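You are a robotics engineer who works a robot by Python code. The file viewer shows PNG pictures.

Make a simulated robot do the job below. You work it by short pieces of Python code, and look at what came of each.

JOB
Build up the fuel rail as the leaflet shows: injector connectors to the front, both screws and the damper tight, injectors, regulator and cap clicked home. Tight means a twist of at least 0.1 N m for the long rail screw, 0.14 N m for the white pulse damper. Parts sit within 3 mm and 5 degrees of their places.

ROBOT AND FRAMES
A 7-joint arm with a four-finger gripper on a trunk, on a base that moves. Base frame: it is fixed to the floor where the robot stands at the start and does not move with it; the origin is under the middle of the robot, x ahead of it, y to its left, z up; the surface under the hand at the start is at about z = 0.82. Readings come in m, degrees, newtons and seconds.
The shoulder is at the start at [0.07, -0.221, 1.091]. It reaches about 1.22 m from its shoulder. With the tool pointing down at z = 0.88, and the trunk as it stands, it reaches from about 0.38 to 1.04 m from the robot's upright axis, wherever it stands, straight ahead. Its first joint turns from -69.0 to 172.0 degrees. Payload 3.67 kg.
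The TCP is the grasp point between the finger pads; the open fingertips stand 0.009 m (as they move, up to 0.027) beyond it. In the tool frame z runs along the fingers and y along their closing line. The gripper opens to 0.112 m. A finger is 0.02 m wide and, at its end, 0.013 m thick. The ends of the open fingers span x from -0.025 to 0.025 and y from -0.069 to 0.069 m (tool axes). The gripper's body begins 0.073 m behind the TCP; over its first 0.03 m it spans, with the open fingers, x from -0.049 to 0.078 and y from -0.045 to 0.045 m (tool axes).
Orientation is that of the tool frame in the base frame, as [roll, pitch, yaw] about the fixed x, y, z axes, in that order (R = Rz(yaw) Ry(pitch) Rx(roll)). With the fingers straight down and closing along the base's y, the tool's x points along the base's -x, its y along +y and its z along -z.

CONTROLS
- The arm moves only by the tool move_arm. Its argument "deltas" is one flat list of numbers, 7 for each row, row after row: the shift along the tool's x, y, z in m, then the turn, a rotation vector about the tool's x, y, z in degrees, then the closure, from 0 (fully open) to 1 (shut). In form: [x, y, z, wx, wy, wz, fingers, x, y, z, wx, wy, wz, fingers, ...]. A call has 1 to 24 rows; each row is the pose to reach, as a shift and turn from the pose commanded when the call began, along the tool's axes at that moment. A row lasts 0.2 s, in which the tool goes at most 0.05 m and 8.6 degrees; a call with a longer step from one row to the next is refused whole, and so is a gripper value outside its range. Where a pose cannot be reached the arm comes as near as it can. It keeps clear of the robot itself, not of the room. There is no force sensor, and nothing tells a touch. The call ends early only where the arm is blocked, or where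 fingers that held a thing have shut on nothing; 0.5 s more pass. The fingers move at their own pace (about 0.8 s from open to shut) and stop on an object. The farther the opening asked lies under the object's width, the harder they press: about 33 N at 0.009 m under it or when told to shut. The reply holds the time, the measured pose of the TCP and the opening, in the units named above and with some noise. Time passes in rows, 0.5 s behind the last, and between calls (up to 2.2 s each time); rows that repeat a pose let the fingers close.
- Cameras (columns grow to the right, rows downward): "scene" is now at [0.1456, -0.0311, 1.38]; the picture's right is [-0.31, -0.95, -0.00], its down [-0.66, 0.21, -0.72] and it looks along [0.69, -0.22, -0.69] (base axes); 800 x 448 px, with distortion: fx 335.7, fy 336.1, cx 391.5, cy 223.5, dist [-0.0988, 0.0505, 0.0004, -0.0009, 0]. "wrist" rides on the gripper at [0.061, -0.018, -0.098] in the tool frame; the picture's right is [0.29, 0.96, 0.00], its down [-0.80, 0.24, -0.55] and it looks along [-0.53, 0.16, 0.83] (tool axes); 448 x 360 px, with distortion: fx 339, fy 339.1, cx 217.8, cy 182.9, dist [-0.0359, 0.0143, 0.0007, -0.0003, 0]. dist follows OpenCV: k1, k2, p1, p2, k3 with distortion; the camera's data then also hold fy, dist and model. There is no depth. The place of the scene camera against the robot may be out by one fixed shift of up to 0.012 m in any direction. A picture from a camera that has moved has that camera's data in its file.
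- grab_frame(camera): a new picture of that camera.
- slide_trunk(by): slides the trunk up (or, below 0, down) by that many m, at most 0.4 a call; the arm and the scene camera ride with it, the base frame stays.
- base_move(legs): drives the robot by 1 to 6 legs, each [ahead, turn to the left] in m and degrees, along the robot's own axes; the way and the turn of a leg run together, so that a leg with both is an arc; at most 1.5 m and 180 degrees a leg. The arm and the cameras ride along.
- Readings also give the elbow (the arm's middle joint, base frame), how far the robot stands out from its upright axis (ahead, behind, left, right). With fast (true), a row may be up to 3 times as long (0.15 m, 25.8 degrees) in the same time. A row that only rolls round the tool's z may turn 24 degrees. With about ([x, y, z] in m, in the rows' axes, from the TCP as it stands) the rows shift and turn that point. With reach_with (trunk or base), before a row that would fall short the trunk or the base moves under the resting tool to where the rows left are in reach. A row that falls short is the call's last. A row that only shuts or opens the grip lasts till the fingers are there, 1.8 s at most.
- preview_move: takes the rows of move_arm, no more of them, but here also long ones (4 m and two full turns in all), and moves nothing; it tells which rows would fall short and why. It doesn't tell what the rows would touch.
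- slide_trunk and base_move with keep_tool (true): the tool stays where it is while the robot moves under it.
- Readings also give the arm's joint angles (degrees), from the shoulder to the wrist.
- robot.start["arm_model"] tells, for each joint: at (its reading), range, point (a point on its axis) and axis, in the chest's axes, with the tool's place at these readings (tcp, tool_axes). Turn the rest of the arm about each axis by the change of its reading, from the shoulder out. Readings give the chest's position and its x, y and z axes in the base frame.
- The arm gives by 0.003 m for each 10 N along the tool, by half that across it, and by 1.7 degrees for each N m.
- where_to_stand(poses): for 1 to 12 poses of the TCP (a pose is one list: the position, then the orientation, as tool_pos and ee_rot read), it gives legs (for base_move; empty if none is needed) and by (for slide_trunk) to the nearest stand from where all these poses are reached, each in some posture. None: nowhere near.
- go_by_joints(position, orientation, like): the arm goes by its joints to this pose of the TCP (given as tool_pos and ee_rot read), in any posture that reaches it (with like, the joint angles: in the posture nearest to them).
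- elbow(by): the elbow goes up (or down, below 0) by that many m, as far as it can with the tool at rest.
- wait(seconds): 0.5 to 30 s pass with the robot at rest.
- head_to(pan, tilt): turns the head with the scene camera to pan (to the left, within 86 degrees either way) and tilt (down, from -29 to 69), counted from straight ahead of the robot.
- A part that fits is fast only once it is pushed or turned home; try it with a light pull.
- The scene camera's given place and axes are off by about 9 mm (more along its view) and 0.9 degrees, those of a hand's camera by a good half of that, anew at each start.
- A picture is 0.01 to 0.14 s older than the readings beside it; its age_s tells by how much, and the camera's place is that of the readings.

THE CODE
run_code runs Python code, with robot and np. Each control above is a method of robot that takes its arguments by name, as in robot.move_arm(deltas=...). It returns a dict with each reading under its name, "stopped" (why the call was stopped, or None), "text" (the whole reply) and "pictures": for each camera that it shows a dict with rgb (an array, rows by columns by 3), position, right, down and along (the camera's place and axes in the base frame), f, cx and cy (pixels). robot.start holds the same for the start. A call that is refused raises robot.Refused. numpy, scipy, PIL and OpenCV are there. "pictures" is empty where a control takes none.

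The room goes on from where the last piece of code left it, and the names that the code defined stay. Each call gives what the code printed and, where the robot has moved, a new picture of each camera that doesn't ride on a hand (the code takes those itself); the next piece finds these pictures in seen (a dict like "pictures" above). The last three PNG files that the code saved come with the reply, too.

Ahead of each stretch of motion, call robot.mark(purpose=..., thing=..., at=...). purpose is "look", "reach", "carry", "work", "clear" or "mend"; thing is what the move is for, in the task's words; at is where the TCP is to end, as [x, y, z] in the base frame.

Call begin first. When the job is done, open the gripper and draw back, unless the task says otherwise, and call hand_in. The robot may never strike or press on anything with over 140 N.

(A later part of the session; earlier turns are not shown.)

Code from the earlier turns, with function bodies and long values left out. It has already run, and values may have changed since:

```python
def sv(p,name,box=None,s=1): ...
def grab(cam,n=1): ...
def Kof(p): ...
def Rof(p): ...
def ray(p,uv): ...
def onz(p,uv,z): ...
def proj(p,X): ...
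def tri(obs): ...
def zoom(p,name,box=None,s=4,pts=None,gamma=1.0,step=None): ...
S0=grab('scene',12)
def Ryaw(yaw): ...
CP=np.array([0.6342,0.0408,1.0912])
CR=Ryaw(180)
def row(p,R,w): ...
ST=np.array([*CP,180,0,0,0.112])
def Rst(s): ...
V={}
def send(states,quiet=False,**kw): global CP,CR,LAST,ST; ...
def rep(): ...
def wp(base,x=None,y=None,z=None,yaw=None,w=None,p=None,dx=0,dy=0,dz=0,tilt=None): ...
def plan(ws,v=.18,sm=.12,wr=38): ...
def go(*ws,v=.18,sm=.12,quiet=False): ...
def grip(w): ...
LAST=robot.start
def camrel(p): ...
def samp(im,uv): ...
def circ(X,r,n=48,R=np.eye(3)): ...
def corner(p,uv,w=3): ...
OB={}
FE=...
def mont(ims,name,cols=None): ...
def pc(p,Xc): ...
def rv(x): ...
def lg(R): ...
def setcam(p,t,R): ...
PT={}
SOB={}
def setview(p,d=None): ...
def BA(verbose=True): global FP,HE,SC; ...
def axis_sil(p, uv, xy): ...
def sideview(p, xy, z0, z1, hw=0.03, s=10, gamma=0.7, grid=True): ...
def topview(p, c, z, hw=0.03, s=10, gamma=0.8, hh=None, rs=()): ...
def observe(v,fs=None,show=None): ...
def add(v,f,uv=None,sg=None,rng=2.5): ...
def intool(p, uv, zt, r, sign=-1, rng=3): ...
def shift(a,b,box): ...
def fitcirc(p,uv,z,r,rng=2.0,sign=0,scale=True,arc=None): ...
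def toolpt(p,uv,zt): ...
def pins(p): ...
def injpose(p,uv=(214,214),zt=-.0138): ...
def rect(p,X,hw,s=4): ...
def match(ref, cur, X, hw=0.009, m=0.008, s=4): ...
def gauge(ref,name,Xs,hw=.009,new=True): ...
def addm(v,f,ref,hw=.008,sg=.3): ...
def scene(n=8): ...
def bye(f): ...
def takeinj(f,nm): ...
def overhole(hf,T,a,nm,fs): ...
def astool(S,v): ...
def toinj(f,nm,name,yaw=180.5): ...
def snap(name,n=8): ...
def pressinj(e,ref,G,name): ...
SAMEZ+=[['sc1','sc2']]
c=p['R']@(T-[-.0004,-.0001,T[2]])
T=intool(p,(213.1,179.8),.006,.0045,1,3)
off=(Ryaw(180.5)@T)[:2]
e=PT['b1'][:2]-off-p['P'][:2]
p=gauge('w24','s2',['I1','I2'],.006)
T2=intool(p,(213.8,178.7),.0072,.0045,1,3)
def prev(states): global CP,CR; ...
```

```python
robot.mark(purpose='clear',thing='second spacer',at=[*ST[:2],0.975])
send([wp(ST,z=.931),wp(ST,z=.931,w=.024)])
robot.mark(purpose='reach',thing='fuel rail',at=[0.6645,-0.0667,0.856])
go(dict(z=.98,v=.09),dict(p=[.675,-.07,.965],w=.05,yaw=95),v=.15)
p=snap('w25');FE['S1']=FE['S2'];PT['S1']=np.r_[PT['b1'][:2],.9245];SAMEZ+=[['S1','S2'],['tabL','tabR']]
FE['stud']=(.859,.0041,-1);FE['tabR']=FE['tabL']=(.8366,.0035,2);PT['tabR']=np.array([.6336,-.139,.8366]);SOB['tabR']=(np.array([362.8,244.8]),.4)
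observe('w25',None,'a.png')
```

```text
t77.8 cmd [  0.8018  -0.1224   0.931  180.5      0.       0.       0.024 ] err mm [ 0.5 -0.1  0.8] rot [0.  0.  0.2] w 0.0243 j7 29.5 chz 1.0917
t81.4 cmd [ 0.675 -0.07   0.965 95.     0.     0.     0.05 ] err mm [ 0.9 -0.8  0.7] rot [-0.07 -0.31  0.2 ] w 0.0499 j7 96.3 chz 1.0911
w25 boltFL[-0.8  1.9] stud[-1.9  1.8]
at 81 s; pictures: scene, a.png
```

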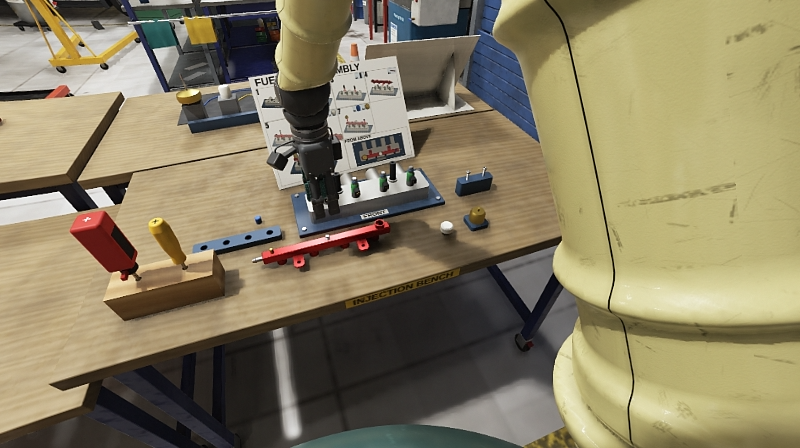

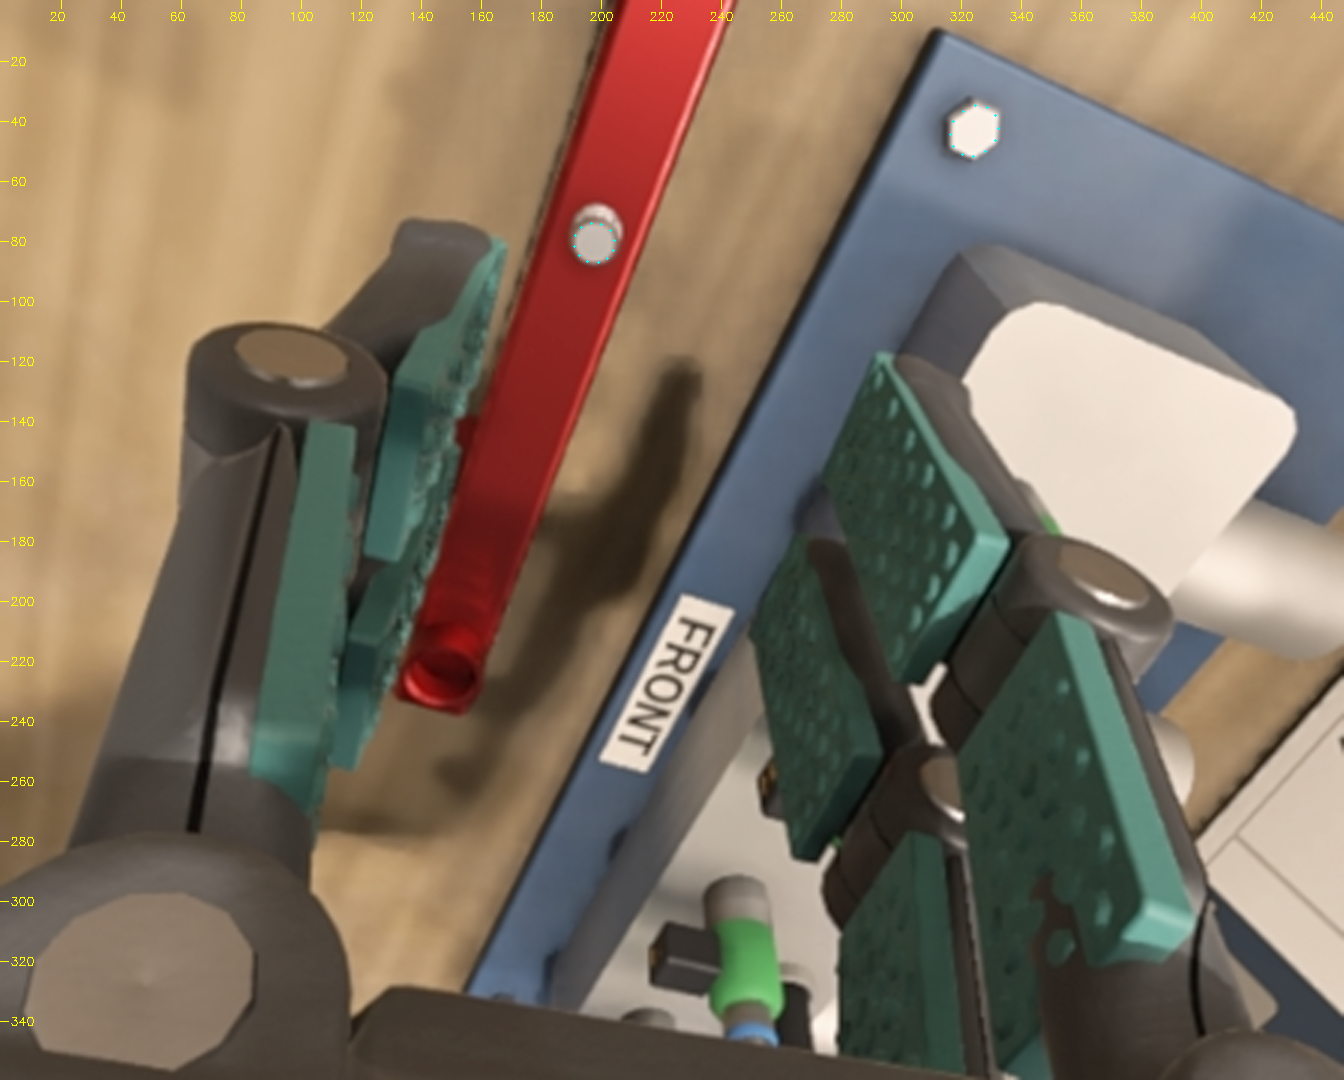

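```python
for f,uv in(('labF',(292,41)),('labT',(250,27))):
    OB['w11',f]=(np.array(uv,float),.2);PT[f]=onz(V['w11'],uv,.8305)
    for v in('w12','w14','w15','w25'):addm(v,f,'w11',.0075,.25)
addm('w21','labF','w11',.0075,.25);addm('w16','labT','w11',.0075,.25)
SAMEZ.append(['labF','labT'])
BA(['stud','labF','labT','tabL','tabR','valve']);print(p['d'])
def railline(p,z=.852):
    c=PT['stud'];im=topview(p,c,z,.13,5,1,hh=.025).astype(float);red=(im[...,0]-1.6*im[...,1])
    out=[]
    for col in range(200,1100,40):
        r_=red[:,col:col+10].mean(1);i=np.where(r_>8)[0]
        if len(i)>60:out.append((.13-col/5e3,.025-i[0]/5e3,.025-i[-1]/5e3))
    o=np.array(out);print('edge fits',[np.polyfit(o[:,0],o[:,k],1)*[-57.3,1e3] for k in(1,2)])
railline(p);railline(V['w0'])
go(dict(p=[*PT['stud'][:2],.895],yaw=91.1,w=.042),v=.1)
p=snap('w26');observe('w26',['stud','boltFL'],'a.png')
for f in('labF','labT'):addm('w26',f,'w25',.0075,.25)
BA(['stud']);print(p['d']);railline(p);intool(p,proj(p,PT['stud']),p['P'][2]-PT['stud'][2],.0041);
```

```text
w12 labF match 0.99 [-0. -0.]
w14 labF match 0.99 [ 0.1 -0.1]
w15 labF match 0.99 [-0.3  0. ]
w25 labF match 0.98 [-0.5  0.6]
w12 labT match 0.99 [ 0.1 -0. ]
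w14 labT match 0.99 [ 0.1 -0.1]
w15 labT match 0.99 [-0.3  0.1]
w25 labT match 0.95 [-0.4  0.6]
w21 labF match 0.99 [-0.2  0.3]
w16 labT match 0.98 [-0.3 -0.7]
HE [ 5.01 -1.73 -3.48 -0.46  0.37 -0.32] [0.46 0.2  0.92 0.06 0.09 0.04] SC [-20.05  -0.79  11.64  -0.15  -0.2   -1.09] rms 0.34 fing rms 0.51 [24.9  5.   0.3 56.5  9.2 43.  19.2 30.2 24.6 19.6 26.5]
bad []
labF [ 0.7331 -0.1797  0.8309] [0.39 0.26 1.  ]
labT [ 0.7335 -0.2126  0.8309] [0.39 0.25 1.01]
stud [ 0.6636 -0.0665  0.8619] [0.44 0.49 1.7 ]
tabL [0.6301 0.0054 0.8379] [0.55 0.32 2.  ]
tabR [ 0.6328 -0.1391  0.8379] [1.97 1.14 2.  ]
valve [0.6612 0.056  0.8643] [0.46 0.28 1.52]
[ 0.3771 -0.3868  0.3095 -0.0552 -0.1536  0.0568]
edge fits [array([ 1.2345, 10.6687]), array([  0.7764, -11.3809])]
edge fits [array([ 1.1593, 10.5622]), array([  1.7043, -17.3144])]
t82.7 cmd [ 0.6636 -0.0665  0.895  91.1     0.      0.      0.042 ] err mm [0.7 0.2 0.6] rot [-0.2 -0.   0.1] w 0.0424 j7 99.5 chz 1.0912
w26 stud[ 0.8 -1.4]
w26 labF match 0.56 [ 0.5 -0.7]
w26 labT match 0.99 [ 0.4 -0.6]
HE [ 4.97 -1.73 -3.42 -0.46  0.37 -0.32] [0.41 0.19 0.86 0.06 0.09 0.04] SC [-20.11  -0.8   11.54  -0.15  -0.21  -1.09] rms 0.33 fing rms 0.51 [24.9  5.   0.3 56.5  9.2 43.  19.2 30.2 24.6 19.6 26.5]
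bad []
stud [ 0.6637 -0.0665  0.8615] [0.34 0.47 1.44]
[ 0.3474 -0.4145  0.5628 -0.0819  0.0006  0.0653]
edge fits [array([ 1.2336, 10.3572]), array([ -1.4269, -12.3737])]
uv [213.4 143.8] tool mm [ 0.47 -0.26 34.05] r 4.1 e 0.06
at 83 s; pictures: scene, a.png
```

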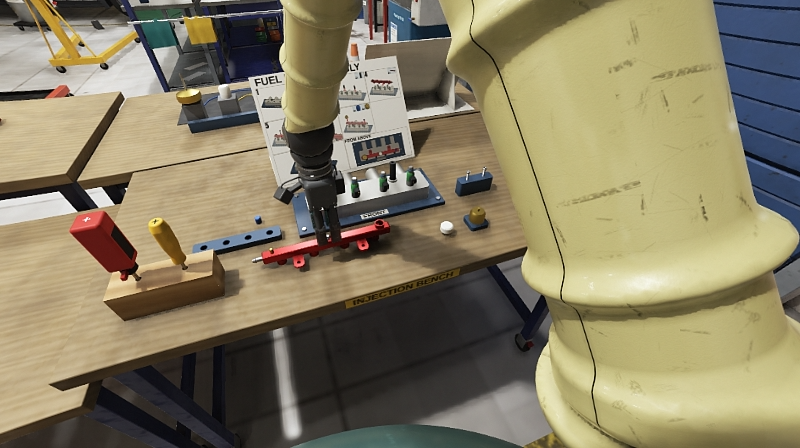

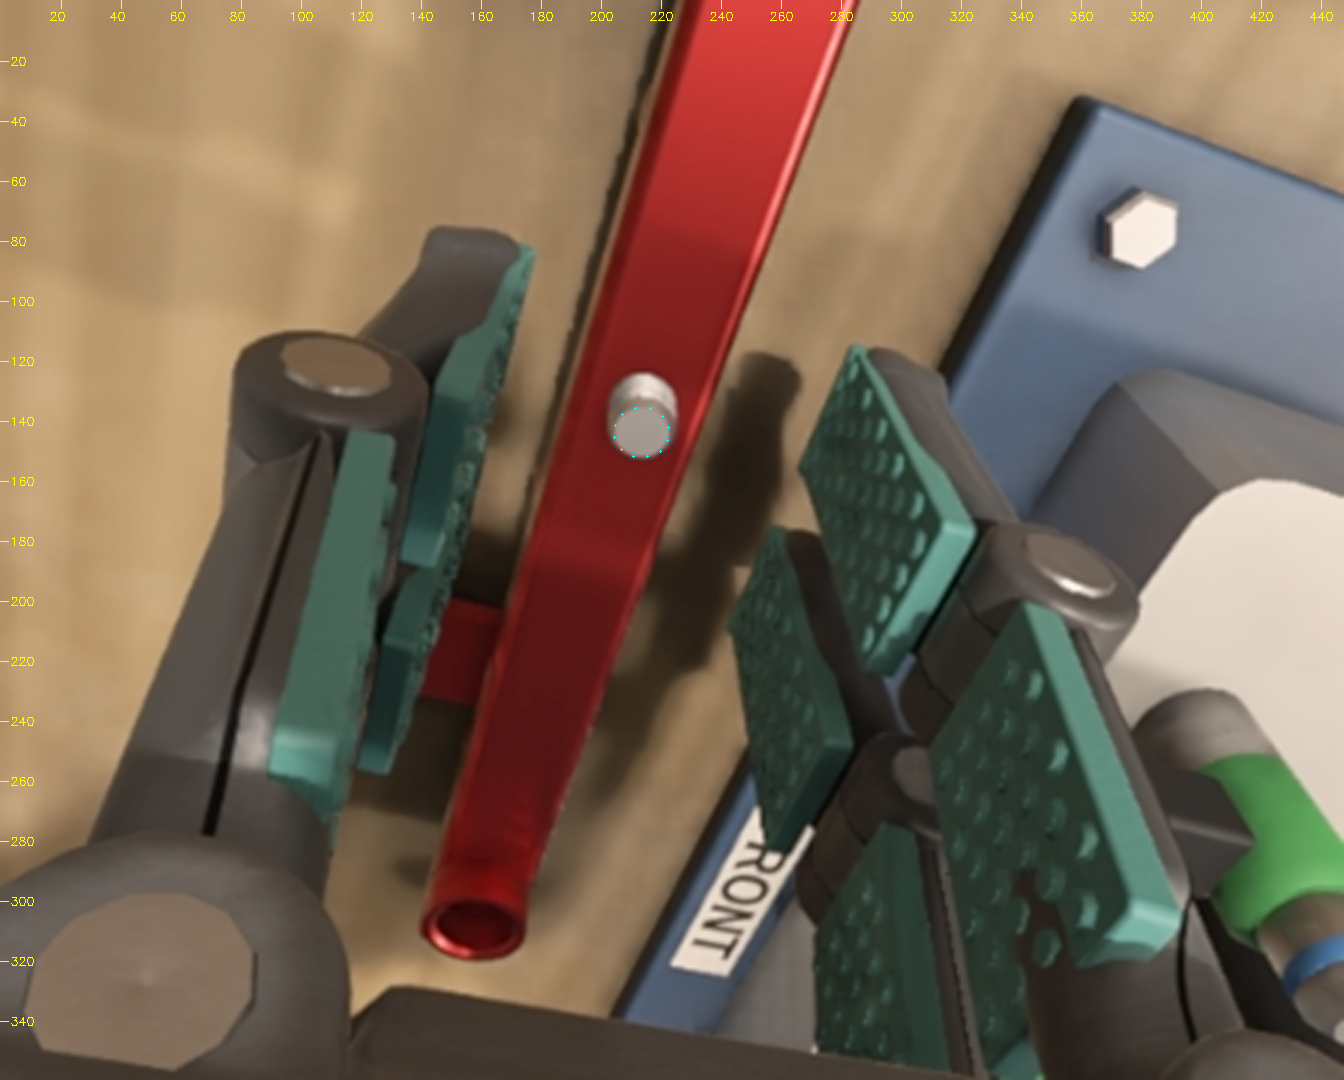

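```python
addm('w26','boltFL','w25')
go(dict(z=.856,dx=-.0003,dy=.0004,w=.036),v=.08);grip(0)
p=snap('g3');ZR=p['P'][2]-PT['stud'][2];T=intool(p,proj(p,PT['stud']),ZR,.0041);zoom(p,'a.png',None,3,gamma=.8)
addm('g3','boltFL','w26');BA(['stud']);print(p['d']);ZR=p['P'][2]-PT['stud'][2];T=intool(p,proj(p,PT['stud']),ZR,.0041)
for f in('stud','valve','tabL','tabR'):bye(f)
```

```text
w26 boltFL match 0.98 [ 0.5 -0.4]
t84.0 cmd [ 0.6633 -0.0661  0.856  91.1     0.      0.      0.036 ] err mm [ 1.  -0.2 -0.1] rot [-0.2 -0.   0.1] w 0.0372 j7 99.1 chz 1.0912
t84.5 cmd [ 0.6633 -0.0661  0.856  91.1     0.      0.      0.    ] err mm [1.8 0.7 0.9] rot [-0.2  0.1  0.1] w 0.0223 j7 99.1 chz 1.0912
uv [212.9 199.9] tool mm [-1.87  0.32 -4.84] r 4.12 e 0.1
g3 boltFL match 0.99 [1.5 1.4]
HE [ 5.09 -1.77 -3.55 -0.46  0.35 -0.33] [0.34 0.19 0.81 0.06 0.08 0.04] SC [-20.12  -0.78  11.7   -0.15  -0.21  -1.09] rms 0.33 fing rms 0.51 [24.9  5.   0.4 56.6  9.2 43.  19.2 30.2 24.6 19.6 26.5]
bad []
stud [ 0.6636 -0.0665  0.8621] [0.31 0.42 1.27]
[ 0.6881  0.5811  0.2121 -0.0861  0.049   0.0409]
uv [212.9 199.9] tool mm [-1.16  0.11 -5.87] r 4.09 e 0.1
at 85 s; pictures: scene, a.png
```

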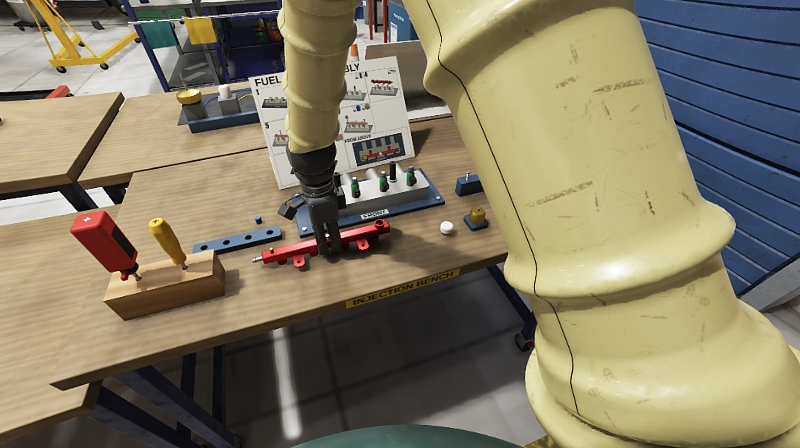

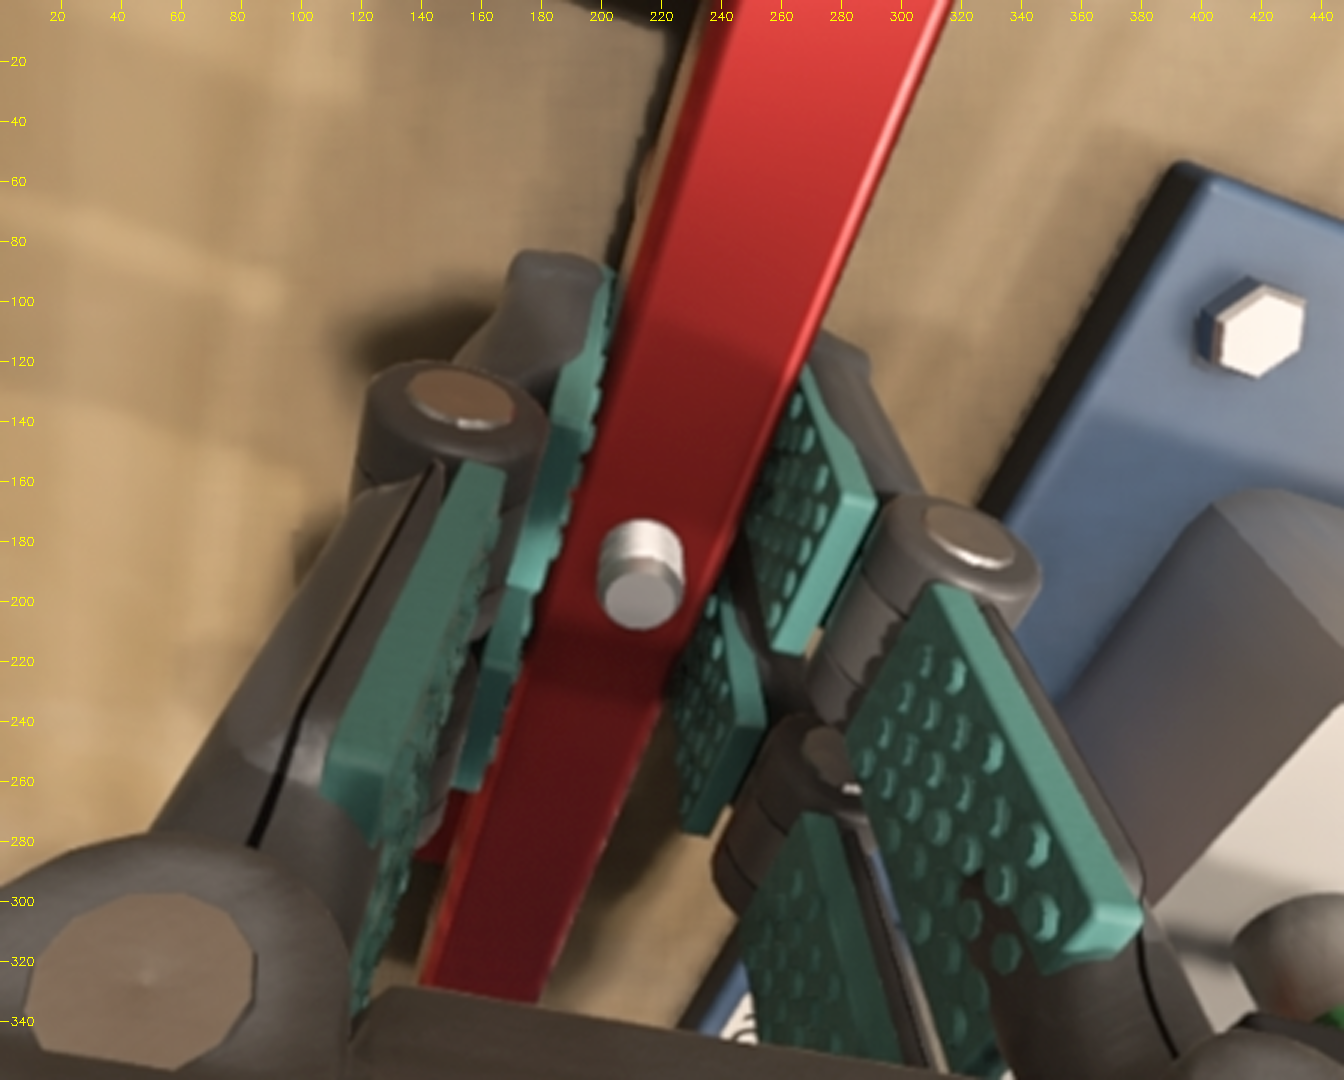

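```python
def cen(): return np.mean([PT[f] for f in('I1','I2','I3','I4')],0)
d_=PT['h1']-PT['h4'];YM=np.degrees(np.arctan2(d_[1],d_[0]))-90;print(cen(),YM,[PT[f] for f in('I1','I2','I3','I4')])
robot.mark(purpose='carry',thing='fuel rail',at=[*cen()[:2],0.948])
go(dict(dz=.03,v=.08),dict(p=[.667,-.08,.995],yaw=103,v=.14),dict(p=[.72,-.16,1.005],yaw=225),dict(p=[.752,-.193,.993],yaw=270.5))
p=snap('w27');T1=intool(p,(212.9,199.9),ZR,.0041);observe('w27',['I1','I2','I3','I4','S1','S2','boltFL','boltBL'],'a.png')
print(shift(V['g3'],p,(195,168,232,214)))
```

```text
[ 0.7696 -0.1955  0.9249] 0.5171173254930181 [array([ 0.7686, -0.0874,  0.9249]), array([ 0.7692, -0.1595,  0.9249]), array([ 0.7699, -0.2316,  0.9249]), array([ 0.7706, -0.3034,  0.9249])]
t91.5 cmd [  0.752  -0.193   0.993 270.5     0.      0.      0.   ] err mm [ 0.  -0.9 -0.2] rot [ 0.  -0.1 -0.3] w 0.0223 j7 -47.8 chz 1.0913
uv [212.4 200.7] tool mm [-1.53  0.03 -5.87] r 4.42 e 0.3
w27 boltBL[0.4 0.9]
[-14.     3.13   0.18]
at 91 s; pictures: scene, a.png
```

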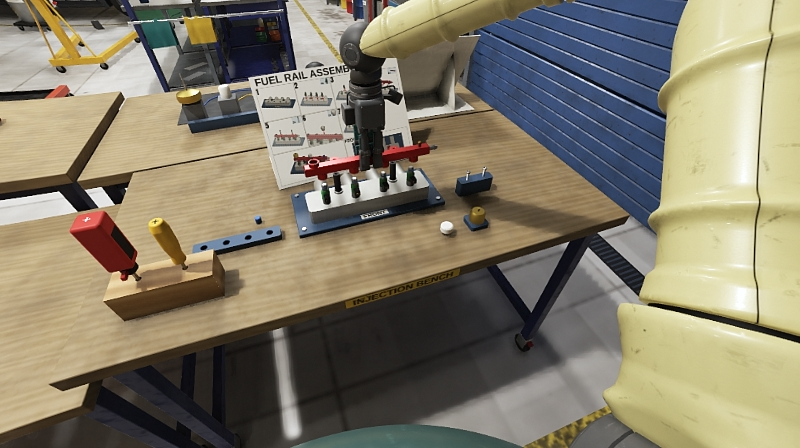

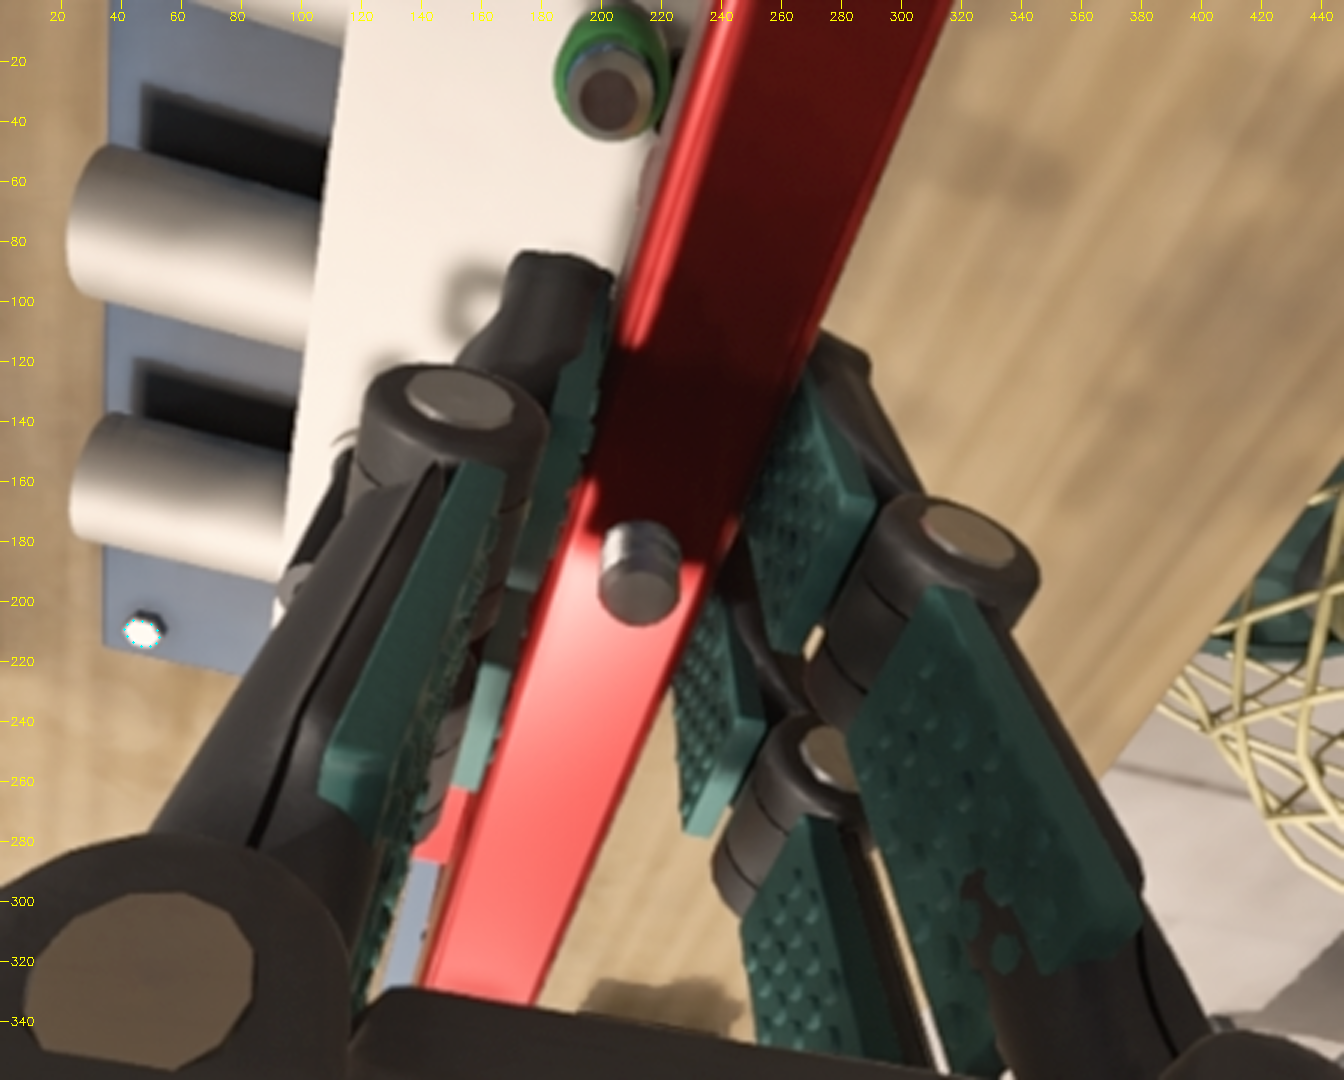

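```python
u,rr,e_=fitcirc(p,(202.5,33.5),.925,.0048,sign=1);print(u,rr,e_,proj(p,PT['I3']));OB['w27','I3']=(u,.25)
BA(['I3']);print(p['d'])
def edgepts(p,a,b,rng=3,n=20):
    a=np.array(a,float);b=np.array(b,float);t=(b-a)/np.linalg.norm(b-a);nn=np.array([t[1],-t[0]]);c=a+np.linspace(0,1,n)[:,None]*(b-a);s=np.arange(-rng,rng+.01,.1)
    I=np.mean([samp(p['rgb'],c[:,None]+t*k+nn*s[None,:,None]) for k in(-1,0,1)],0);g=np.abs(np.gradient(I[...,1],axis=1));return c+nn*s[g.argmax(1)][:,None]
def railedge(p):
    q=np.r_[edgepts(p,(315,5),(277,98)),edgepts(p,(214,252),(182,326))];X=np.array([toolpt(p,u,.004) for u in q]);f=np.polyfit(X[:,0],X[:,1],1);print('edge deg %.2f y %.2f'%(f[0]*57.3,f[1]*1e3),'res',((np.polyval(f,X[:,0])-X[:,1])*1e3).std().round(2));return f
railedge(V['g3']);railedge(p)
mont([zoom(V[v],None,(190,165,240,215),10,gamma=.7) for v in('g3','w27')]+[zoom(V[v],None,(120,250,170,300),10,gamma=.7) for v in('g3','w27')],'a.png',2)
def railmodel(P,R,T):
    c=np.array([T[0],T[1],0]);pts=[circ(c+[x,0,.0355],.0095,16) for x in(-.108,-.036,.036,.108)]+[circ(c+[x,-.032,.0185],.0035,8) for x in(-.072,.072)]+[circ(c+[-.1215,0,-.007],.011,16),[c+[.1225,0,-.008]]]+[[c+[x,y,.003] for x in np.linspace(-.143,.143,15) for y in(-.011,.011)]]
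    return P+np.concatenate(pts)@R.T
S=scene();zoom(S,'b.png',(290,130,450,220),9,proj(S,railmodel(p['P'],p['R'],T)));
```

```text
[202.4287  33.1696] 0.004521823125772913 0.09003368604710915 [200.7954  31.9183]
HE [ 5.17 -1.84 -3.75 -0.48  0.37 -0.33] [0.3  0.17 0.79 0.05 0.07 0.04] SC [-20.12  -0.79  12.01  -0.15  -0.19  -1.1 ] rms 0.33 fing rms 0.51 [25.   5.   0.4 56.7  9.2 43.1 19.3 30.3 24.6 19.6 26.6]
bad []
I3 [ 0.7697 -0.2316  0.9252] [0.24 0.2  0.84]
[ 0.6005 -0.826  -0.3574 -0.0119 -0.014  -0.1796]
edge deg 0.16 y 9.96 res 0.44
edge deg 0.16 y 10.20 res 0.03
at 91 s; pictures: a.png, b.png
```

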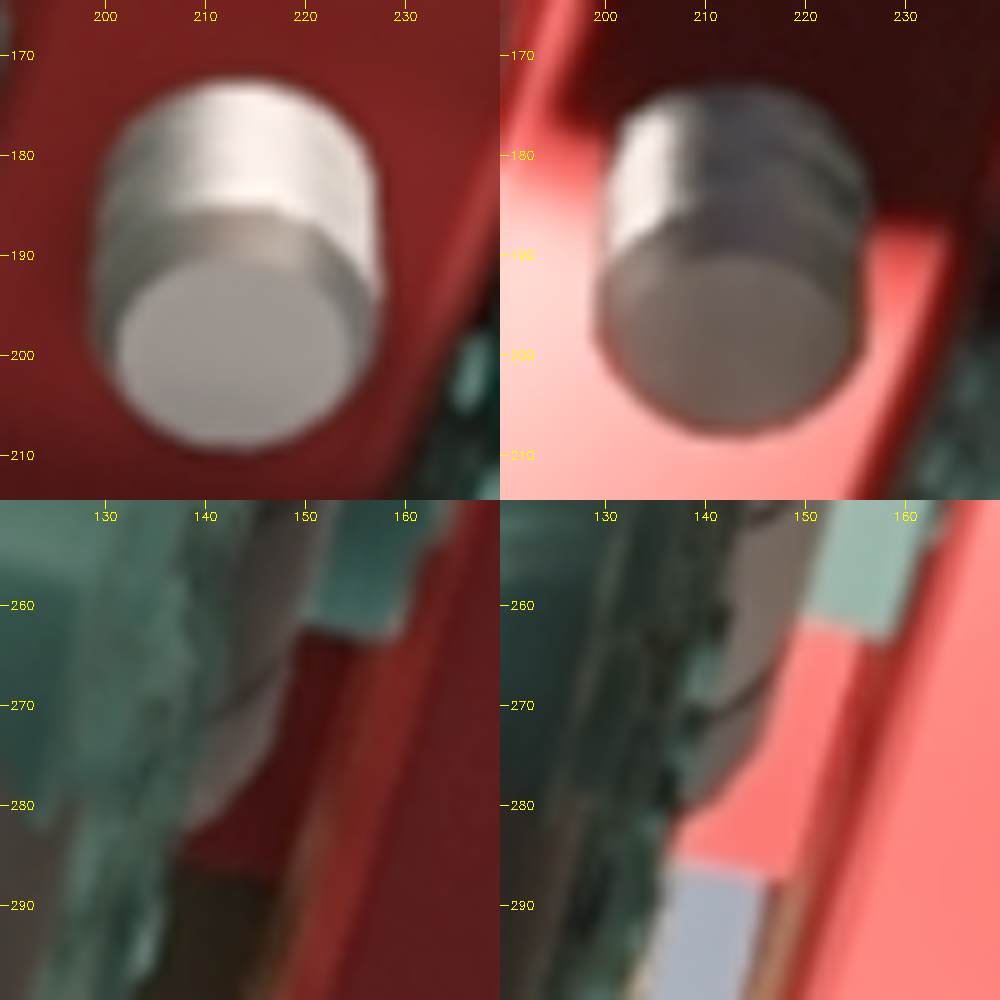

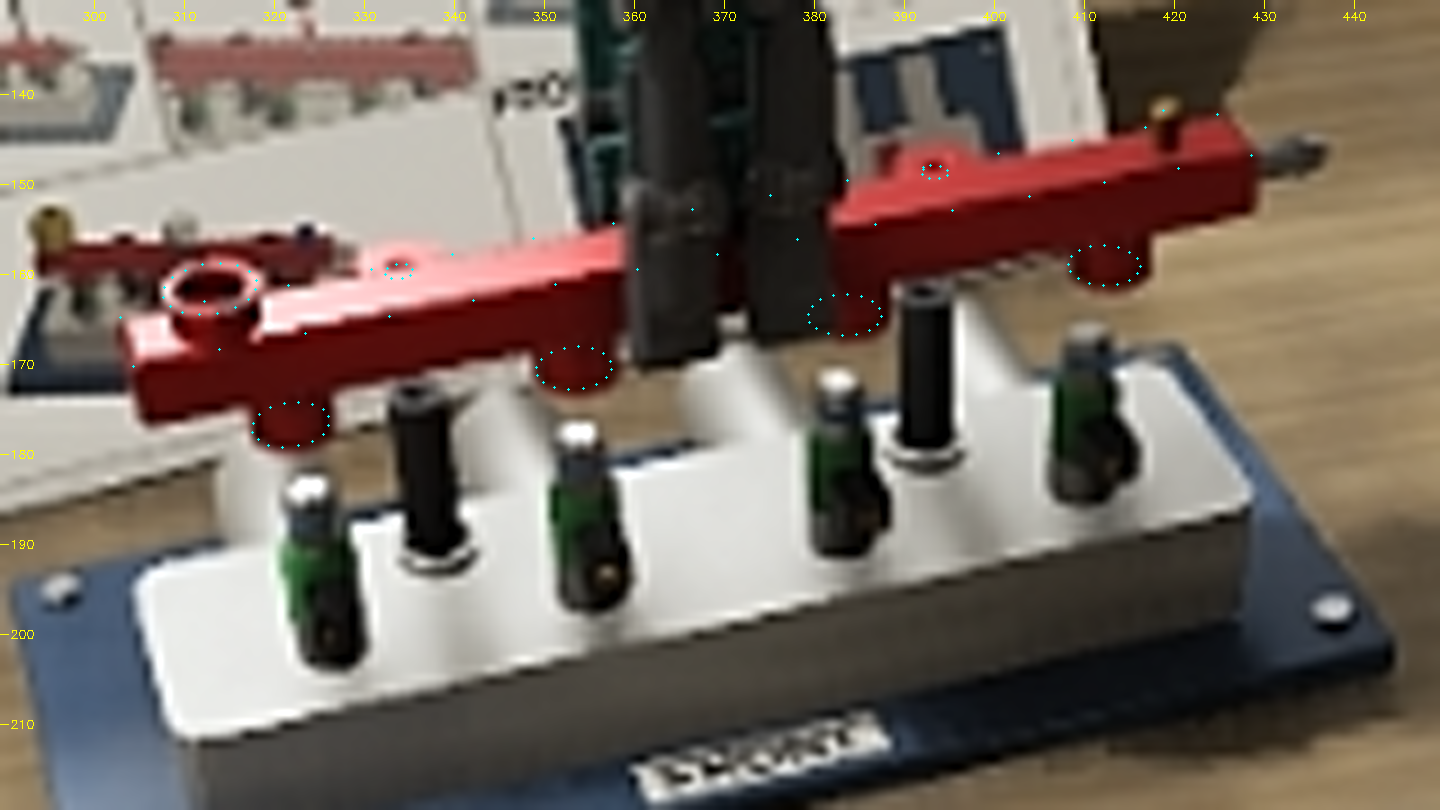

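```python
T=toolpt(p,(212.8,199.3),V['g3']['P'][2]-PT['stud'][2]);print(T)
tg=cen()[:2]-(Ryaw(270.7)@T)[:2]
go(dict(p=[*(tg-[.0003,-.0005]),.977],yaw=270.85),dict(z=.966),v=.05)
p=snap('w28');addm('w28','boltBL','w27');observe('w28',['S1'],'a.png');BA(['I3']);print(p['d'],(tg-p['P'][:2])*1e3)
S=scene();zoom(S,'b.png',(290,130,450,220),9,proj(S,railmodel(p['P'],p['R'],T)));
```

```text
[-0.0008 -0.0001 -0.0061]
t92.9 cmd [  0.769   -0.1958   0.966  270.85     0.       0.       0.    ] err mm [ 1.2  1.1 -0.2] rot [-0.1  -0.   -0.05] w 0.0223 j7 -48.7 chz 1.0912
w28 boltBL match 0.99 [-1.3 -0.6]
w28
HE [ 5.12 -1.83 -3.61 -0.48  0.36 -0.33] [0.3  0.17 0.78 0.05 0.07 0.04] SC [-20.17  -0.87  11.8   -0.14  -0.2   -1.09] rms 0.33 fing rms 0.51 [24.9  5.   0.4 56.6  9.2 43.1 19.2 30.3 24.6 19.6 26.5]
bad []
I3 [ 0.7698 -0.2316  0.925 ] [0.23 0.2  0.83]
[ 0.2309  0.6111 -0.0828 -0.0404  0.0094 -0.0128] [ 0.0691 -1.1111]
at 93 s; pictures: scene, a.png, b.png
```

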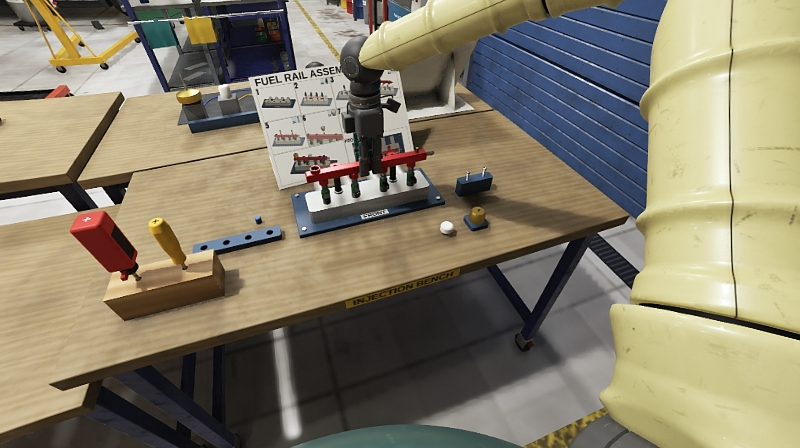

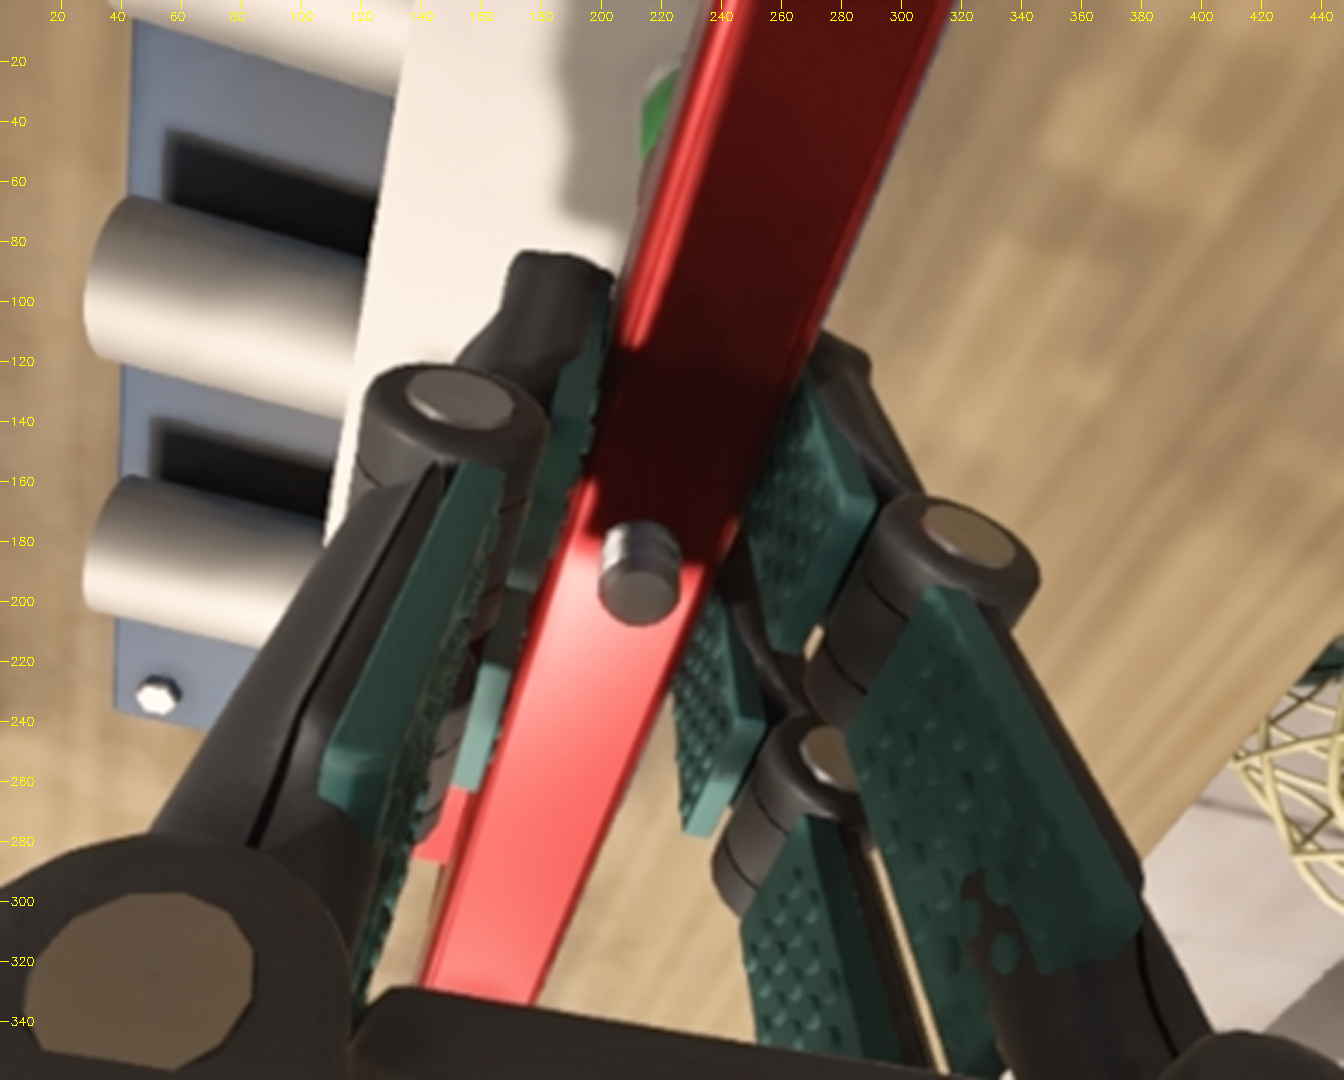

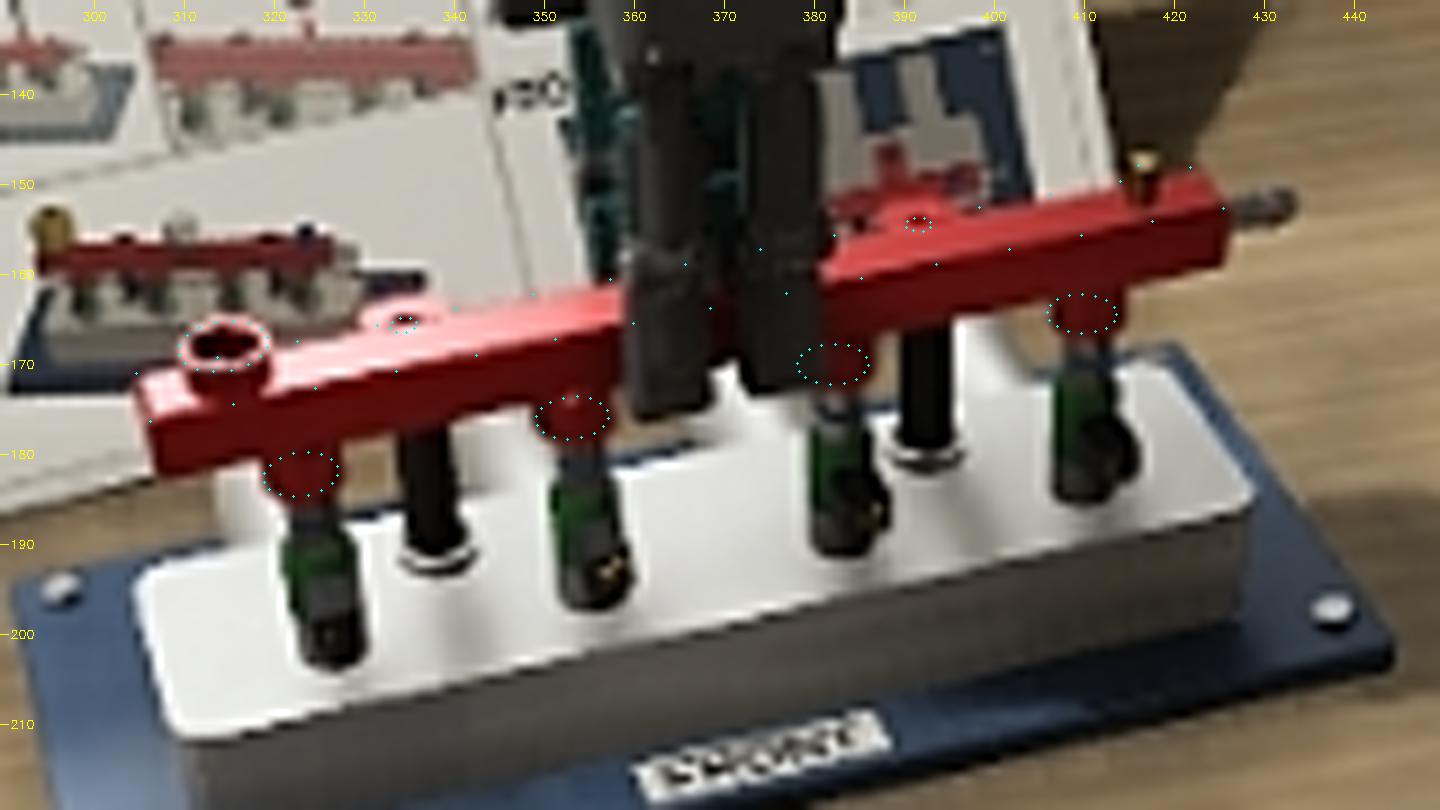

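```python
G=['boltBL',onz(V['w28'],(57,46),.831),onz(V['w28'],(54,142),.831)]
robot.mark(purpose='work',thing='fuel rail',at=[*tg,0.948])
go(dict(z=.962,dy=-.001,yaw=270.75),dict(z=.948),v=.02)
p=gauge('w28','r1',G,.007);railedge(p);print(shift(V['w28'],p,(195,168,232,214)))
S=scene();zoom(S,'b.png',(290,130,450,220),9,proj(S,railmodel(p['P'],p['R'],T)));
```

```text
t94.2 cmd [  0.769   -0.1968   0.948  270.75     0.       0.       0.    ] err mm [0.3 0.1 0.9] rot [ 0.1   0.1  -0.15] w 0.0223 j7 -48.5 chz 1.0912
r1 actual [ 0.7699 -0.1963  0.9485] dev [ 0.88  0.43  0.54  0.09  0.12 -0.06] match [0.99, 1.0, 1.0] rms 0.67
edge deg 0.08 y 10.32 res 0.42
[-0.02 -0.02  1.  ]
at 94 s; pictures: scene, b.png
```

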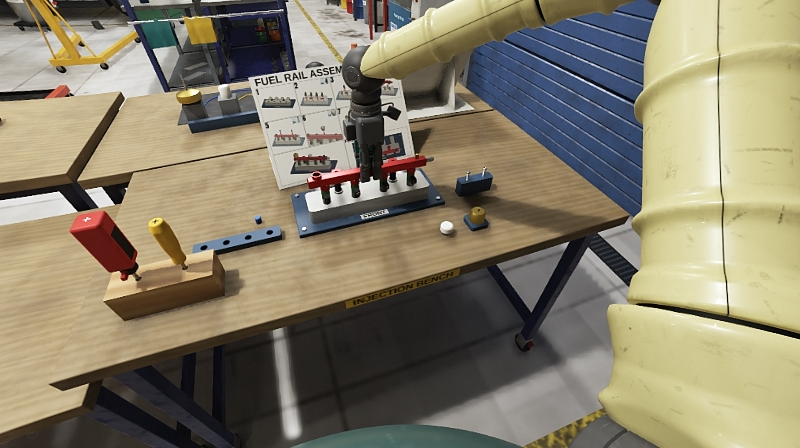

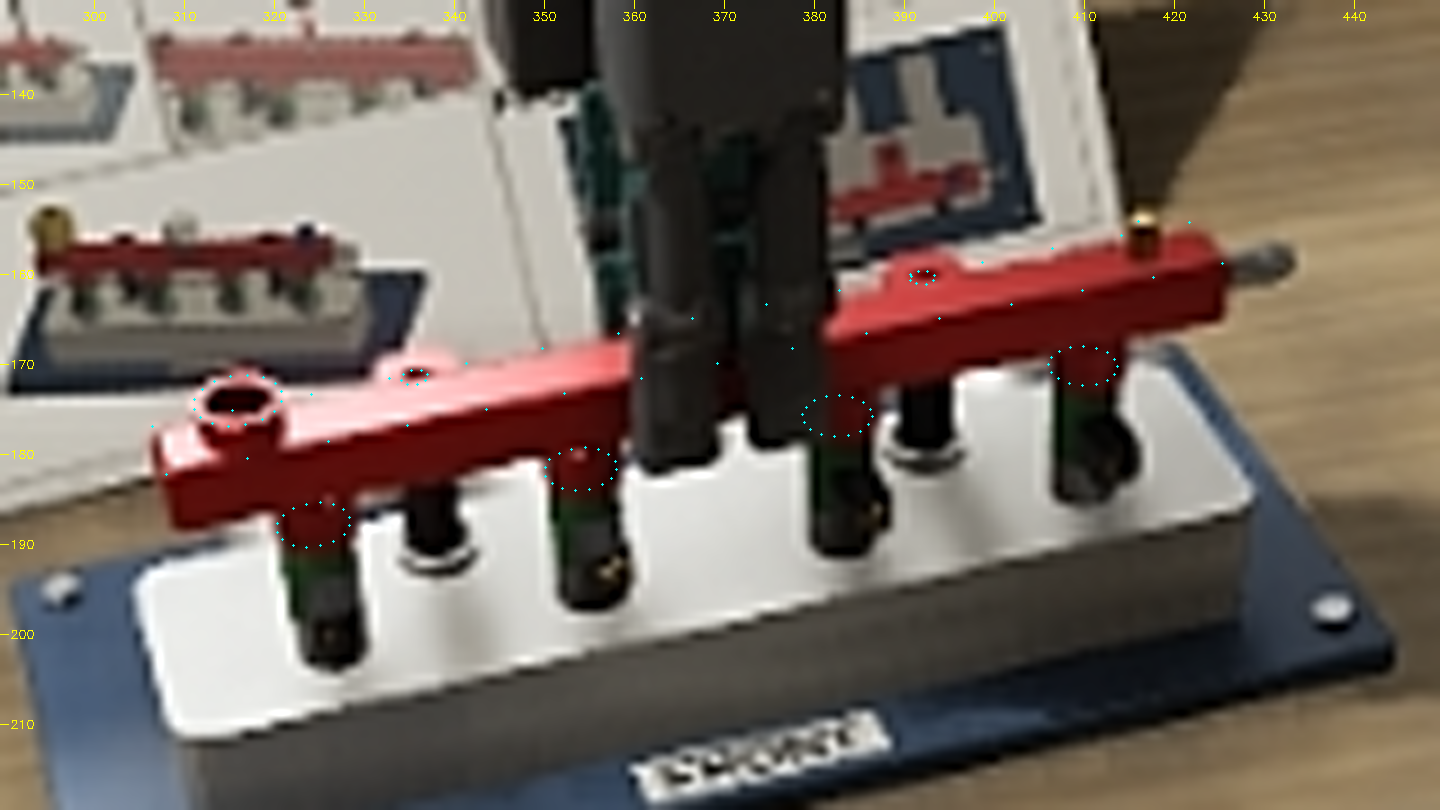

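```python
go(dict(z=.939,dx=.0003),v=.02)
p=gauge('w28','r2',G,.007);railedge(p);print(shift(V['w28'],p,(195,168,232,214)))
```

```text
t95.1 cmd [  0.7693  -0.1968   0.939  270.75     0.       0.       0.    ] err mm [-0.5  0.2  9.4] rot [ 0.1  -0.4  -0.15] w 0.0223 j7 -48.2 chz 1.0912
r2 actual [ 0.7692 -0.196   0.9481] dev [-0.09  0.72  9.14 -0.   -0.4  -0.08] match [0.99, 1.0, 1.0] rms 0.64
edge deg 0.13 y 10.29 res 0.36
[-0.02 -0.01  1.  ]
at 95 s; pictures: scene
```

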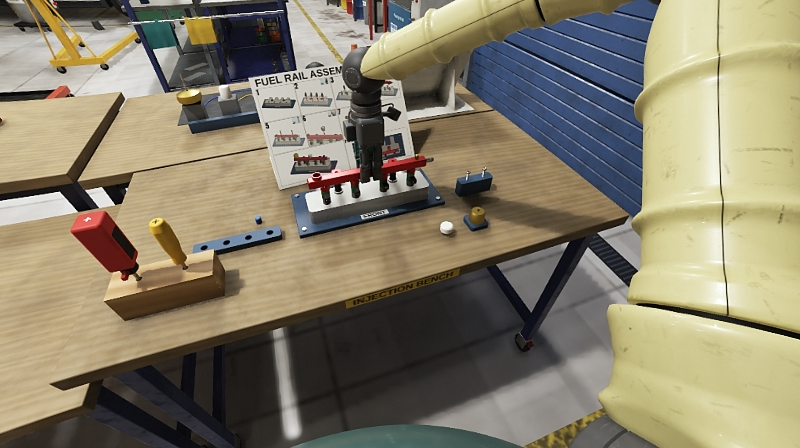

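```python
go(dict(z=.9512),v=.03)
p=gauge('w28','r3',G,.007)
```

```text
t96.2 cmd [  0.7693  -0.1968   0.9512 270.75     0.       0.       0.    ] err mm [ 0.2  0.7 -0.4] rot [-0.1   0.1  -0.05] w 0.0223 j7 -48.6 chz 1.0918
r3 actual [ 0.77   -0.1963  0.9508] dev [ 0.62  0.44 -0.44 -0.07  0.06 -0.  ] match [0.99, 1.0, 1.0] rms 0.43
at 96 s; pictures: scene
```

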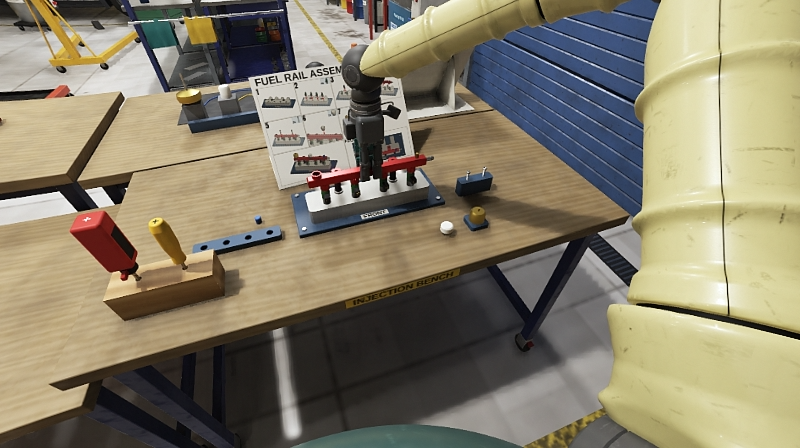

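```python
robot.mark(purpose='work',thing='fuel rail',at=[*ST[:2],0.948])
go(dict(z=.9465),v=.03)
robot.mark(purpose='clear',thing='fuel rail',at=[*ST[:2],1.0])
send([wp(ST,z=.948,w=.04)])
robot.mark(purpose='reach',thing='first rail screw',at=[PT['sc1'][0]+.015,PT['sc1'][1],0.906])
go(dict(z=1.008,v=.1),dict(p=[.785,-.275,1.008],yaw=232,w=.034),v=.15)
p=snap('w29')
c=cen();Rm=rv([0,0,YM])
for f,o in(('TL',[.032,.072,.0055]),('TR',[.032,-.072,.0055]),('STUD',[0,0,.029]),('VALVE',[0,-.1225,.0315])):PT[f]=c+Rm@o
FE['TL']=FE['TR']=(.93,.0035,2);FE['STUD']=(.954,.0041,0);FE['VALVE']=(.956,.0031,0);SAMEZ.append(['TL','TR'])
observe('w29',['TL','TR','STUD','VALVE','boltBL','boltBR'],'a.png')
```

```text
t96.8 cmd [  0.7693  -0.1968   0.9465 270.75     0.       0.       0.    ] err mm [0.2 0.1 1.8] rot [ 0.1  -0.1  -0.05] w 0.0223 j7 -48.4 chz 1.0919
t97.6 cmd [  0.7693  -0.1968   0.948  270.75     0.       0.       0.04  ] err mm [1.8 0.1 1.4] rot [ 0.1  -0.1  -0.05] w 0.0396 j7 -48.5 chz 1.0919
t100.1 cmd [  0.785  -0.275   1.008 232.      0.      0.      0.034] err mm [0.2 0.5 0. ] rot [ 0.34  0.11 -0.1 ] w 0.0336 j7 -21.5 chz 1.0915
w29 TR[ 1.2 -1.2] boltBL[ 0.4 -0.4]
at 100 s; pictures: scene, a.png
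```

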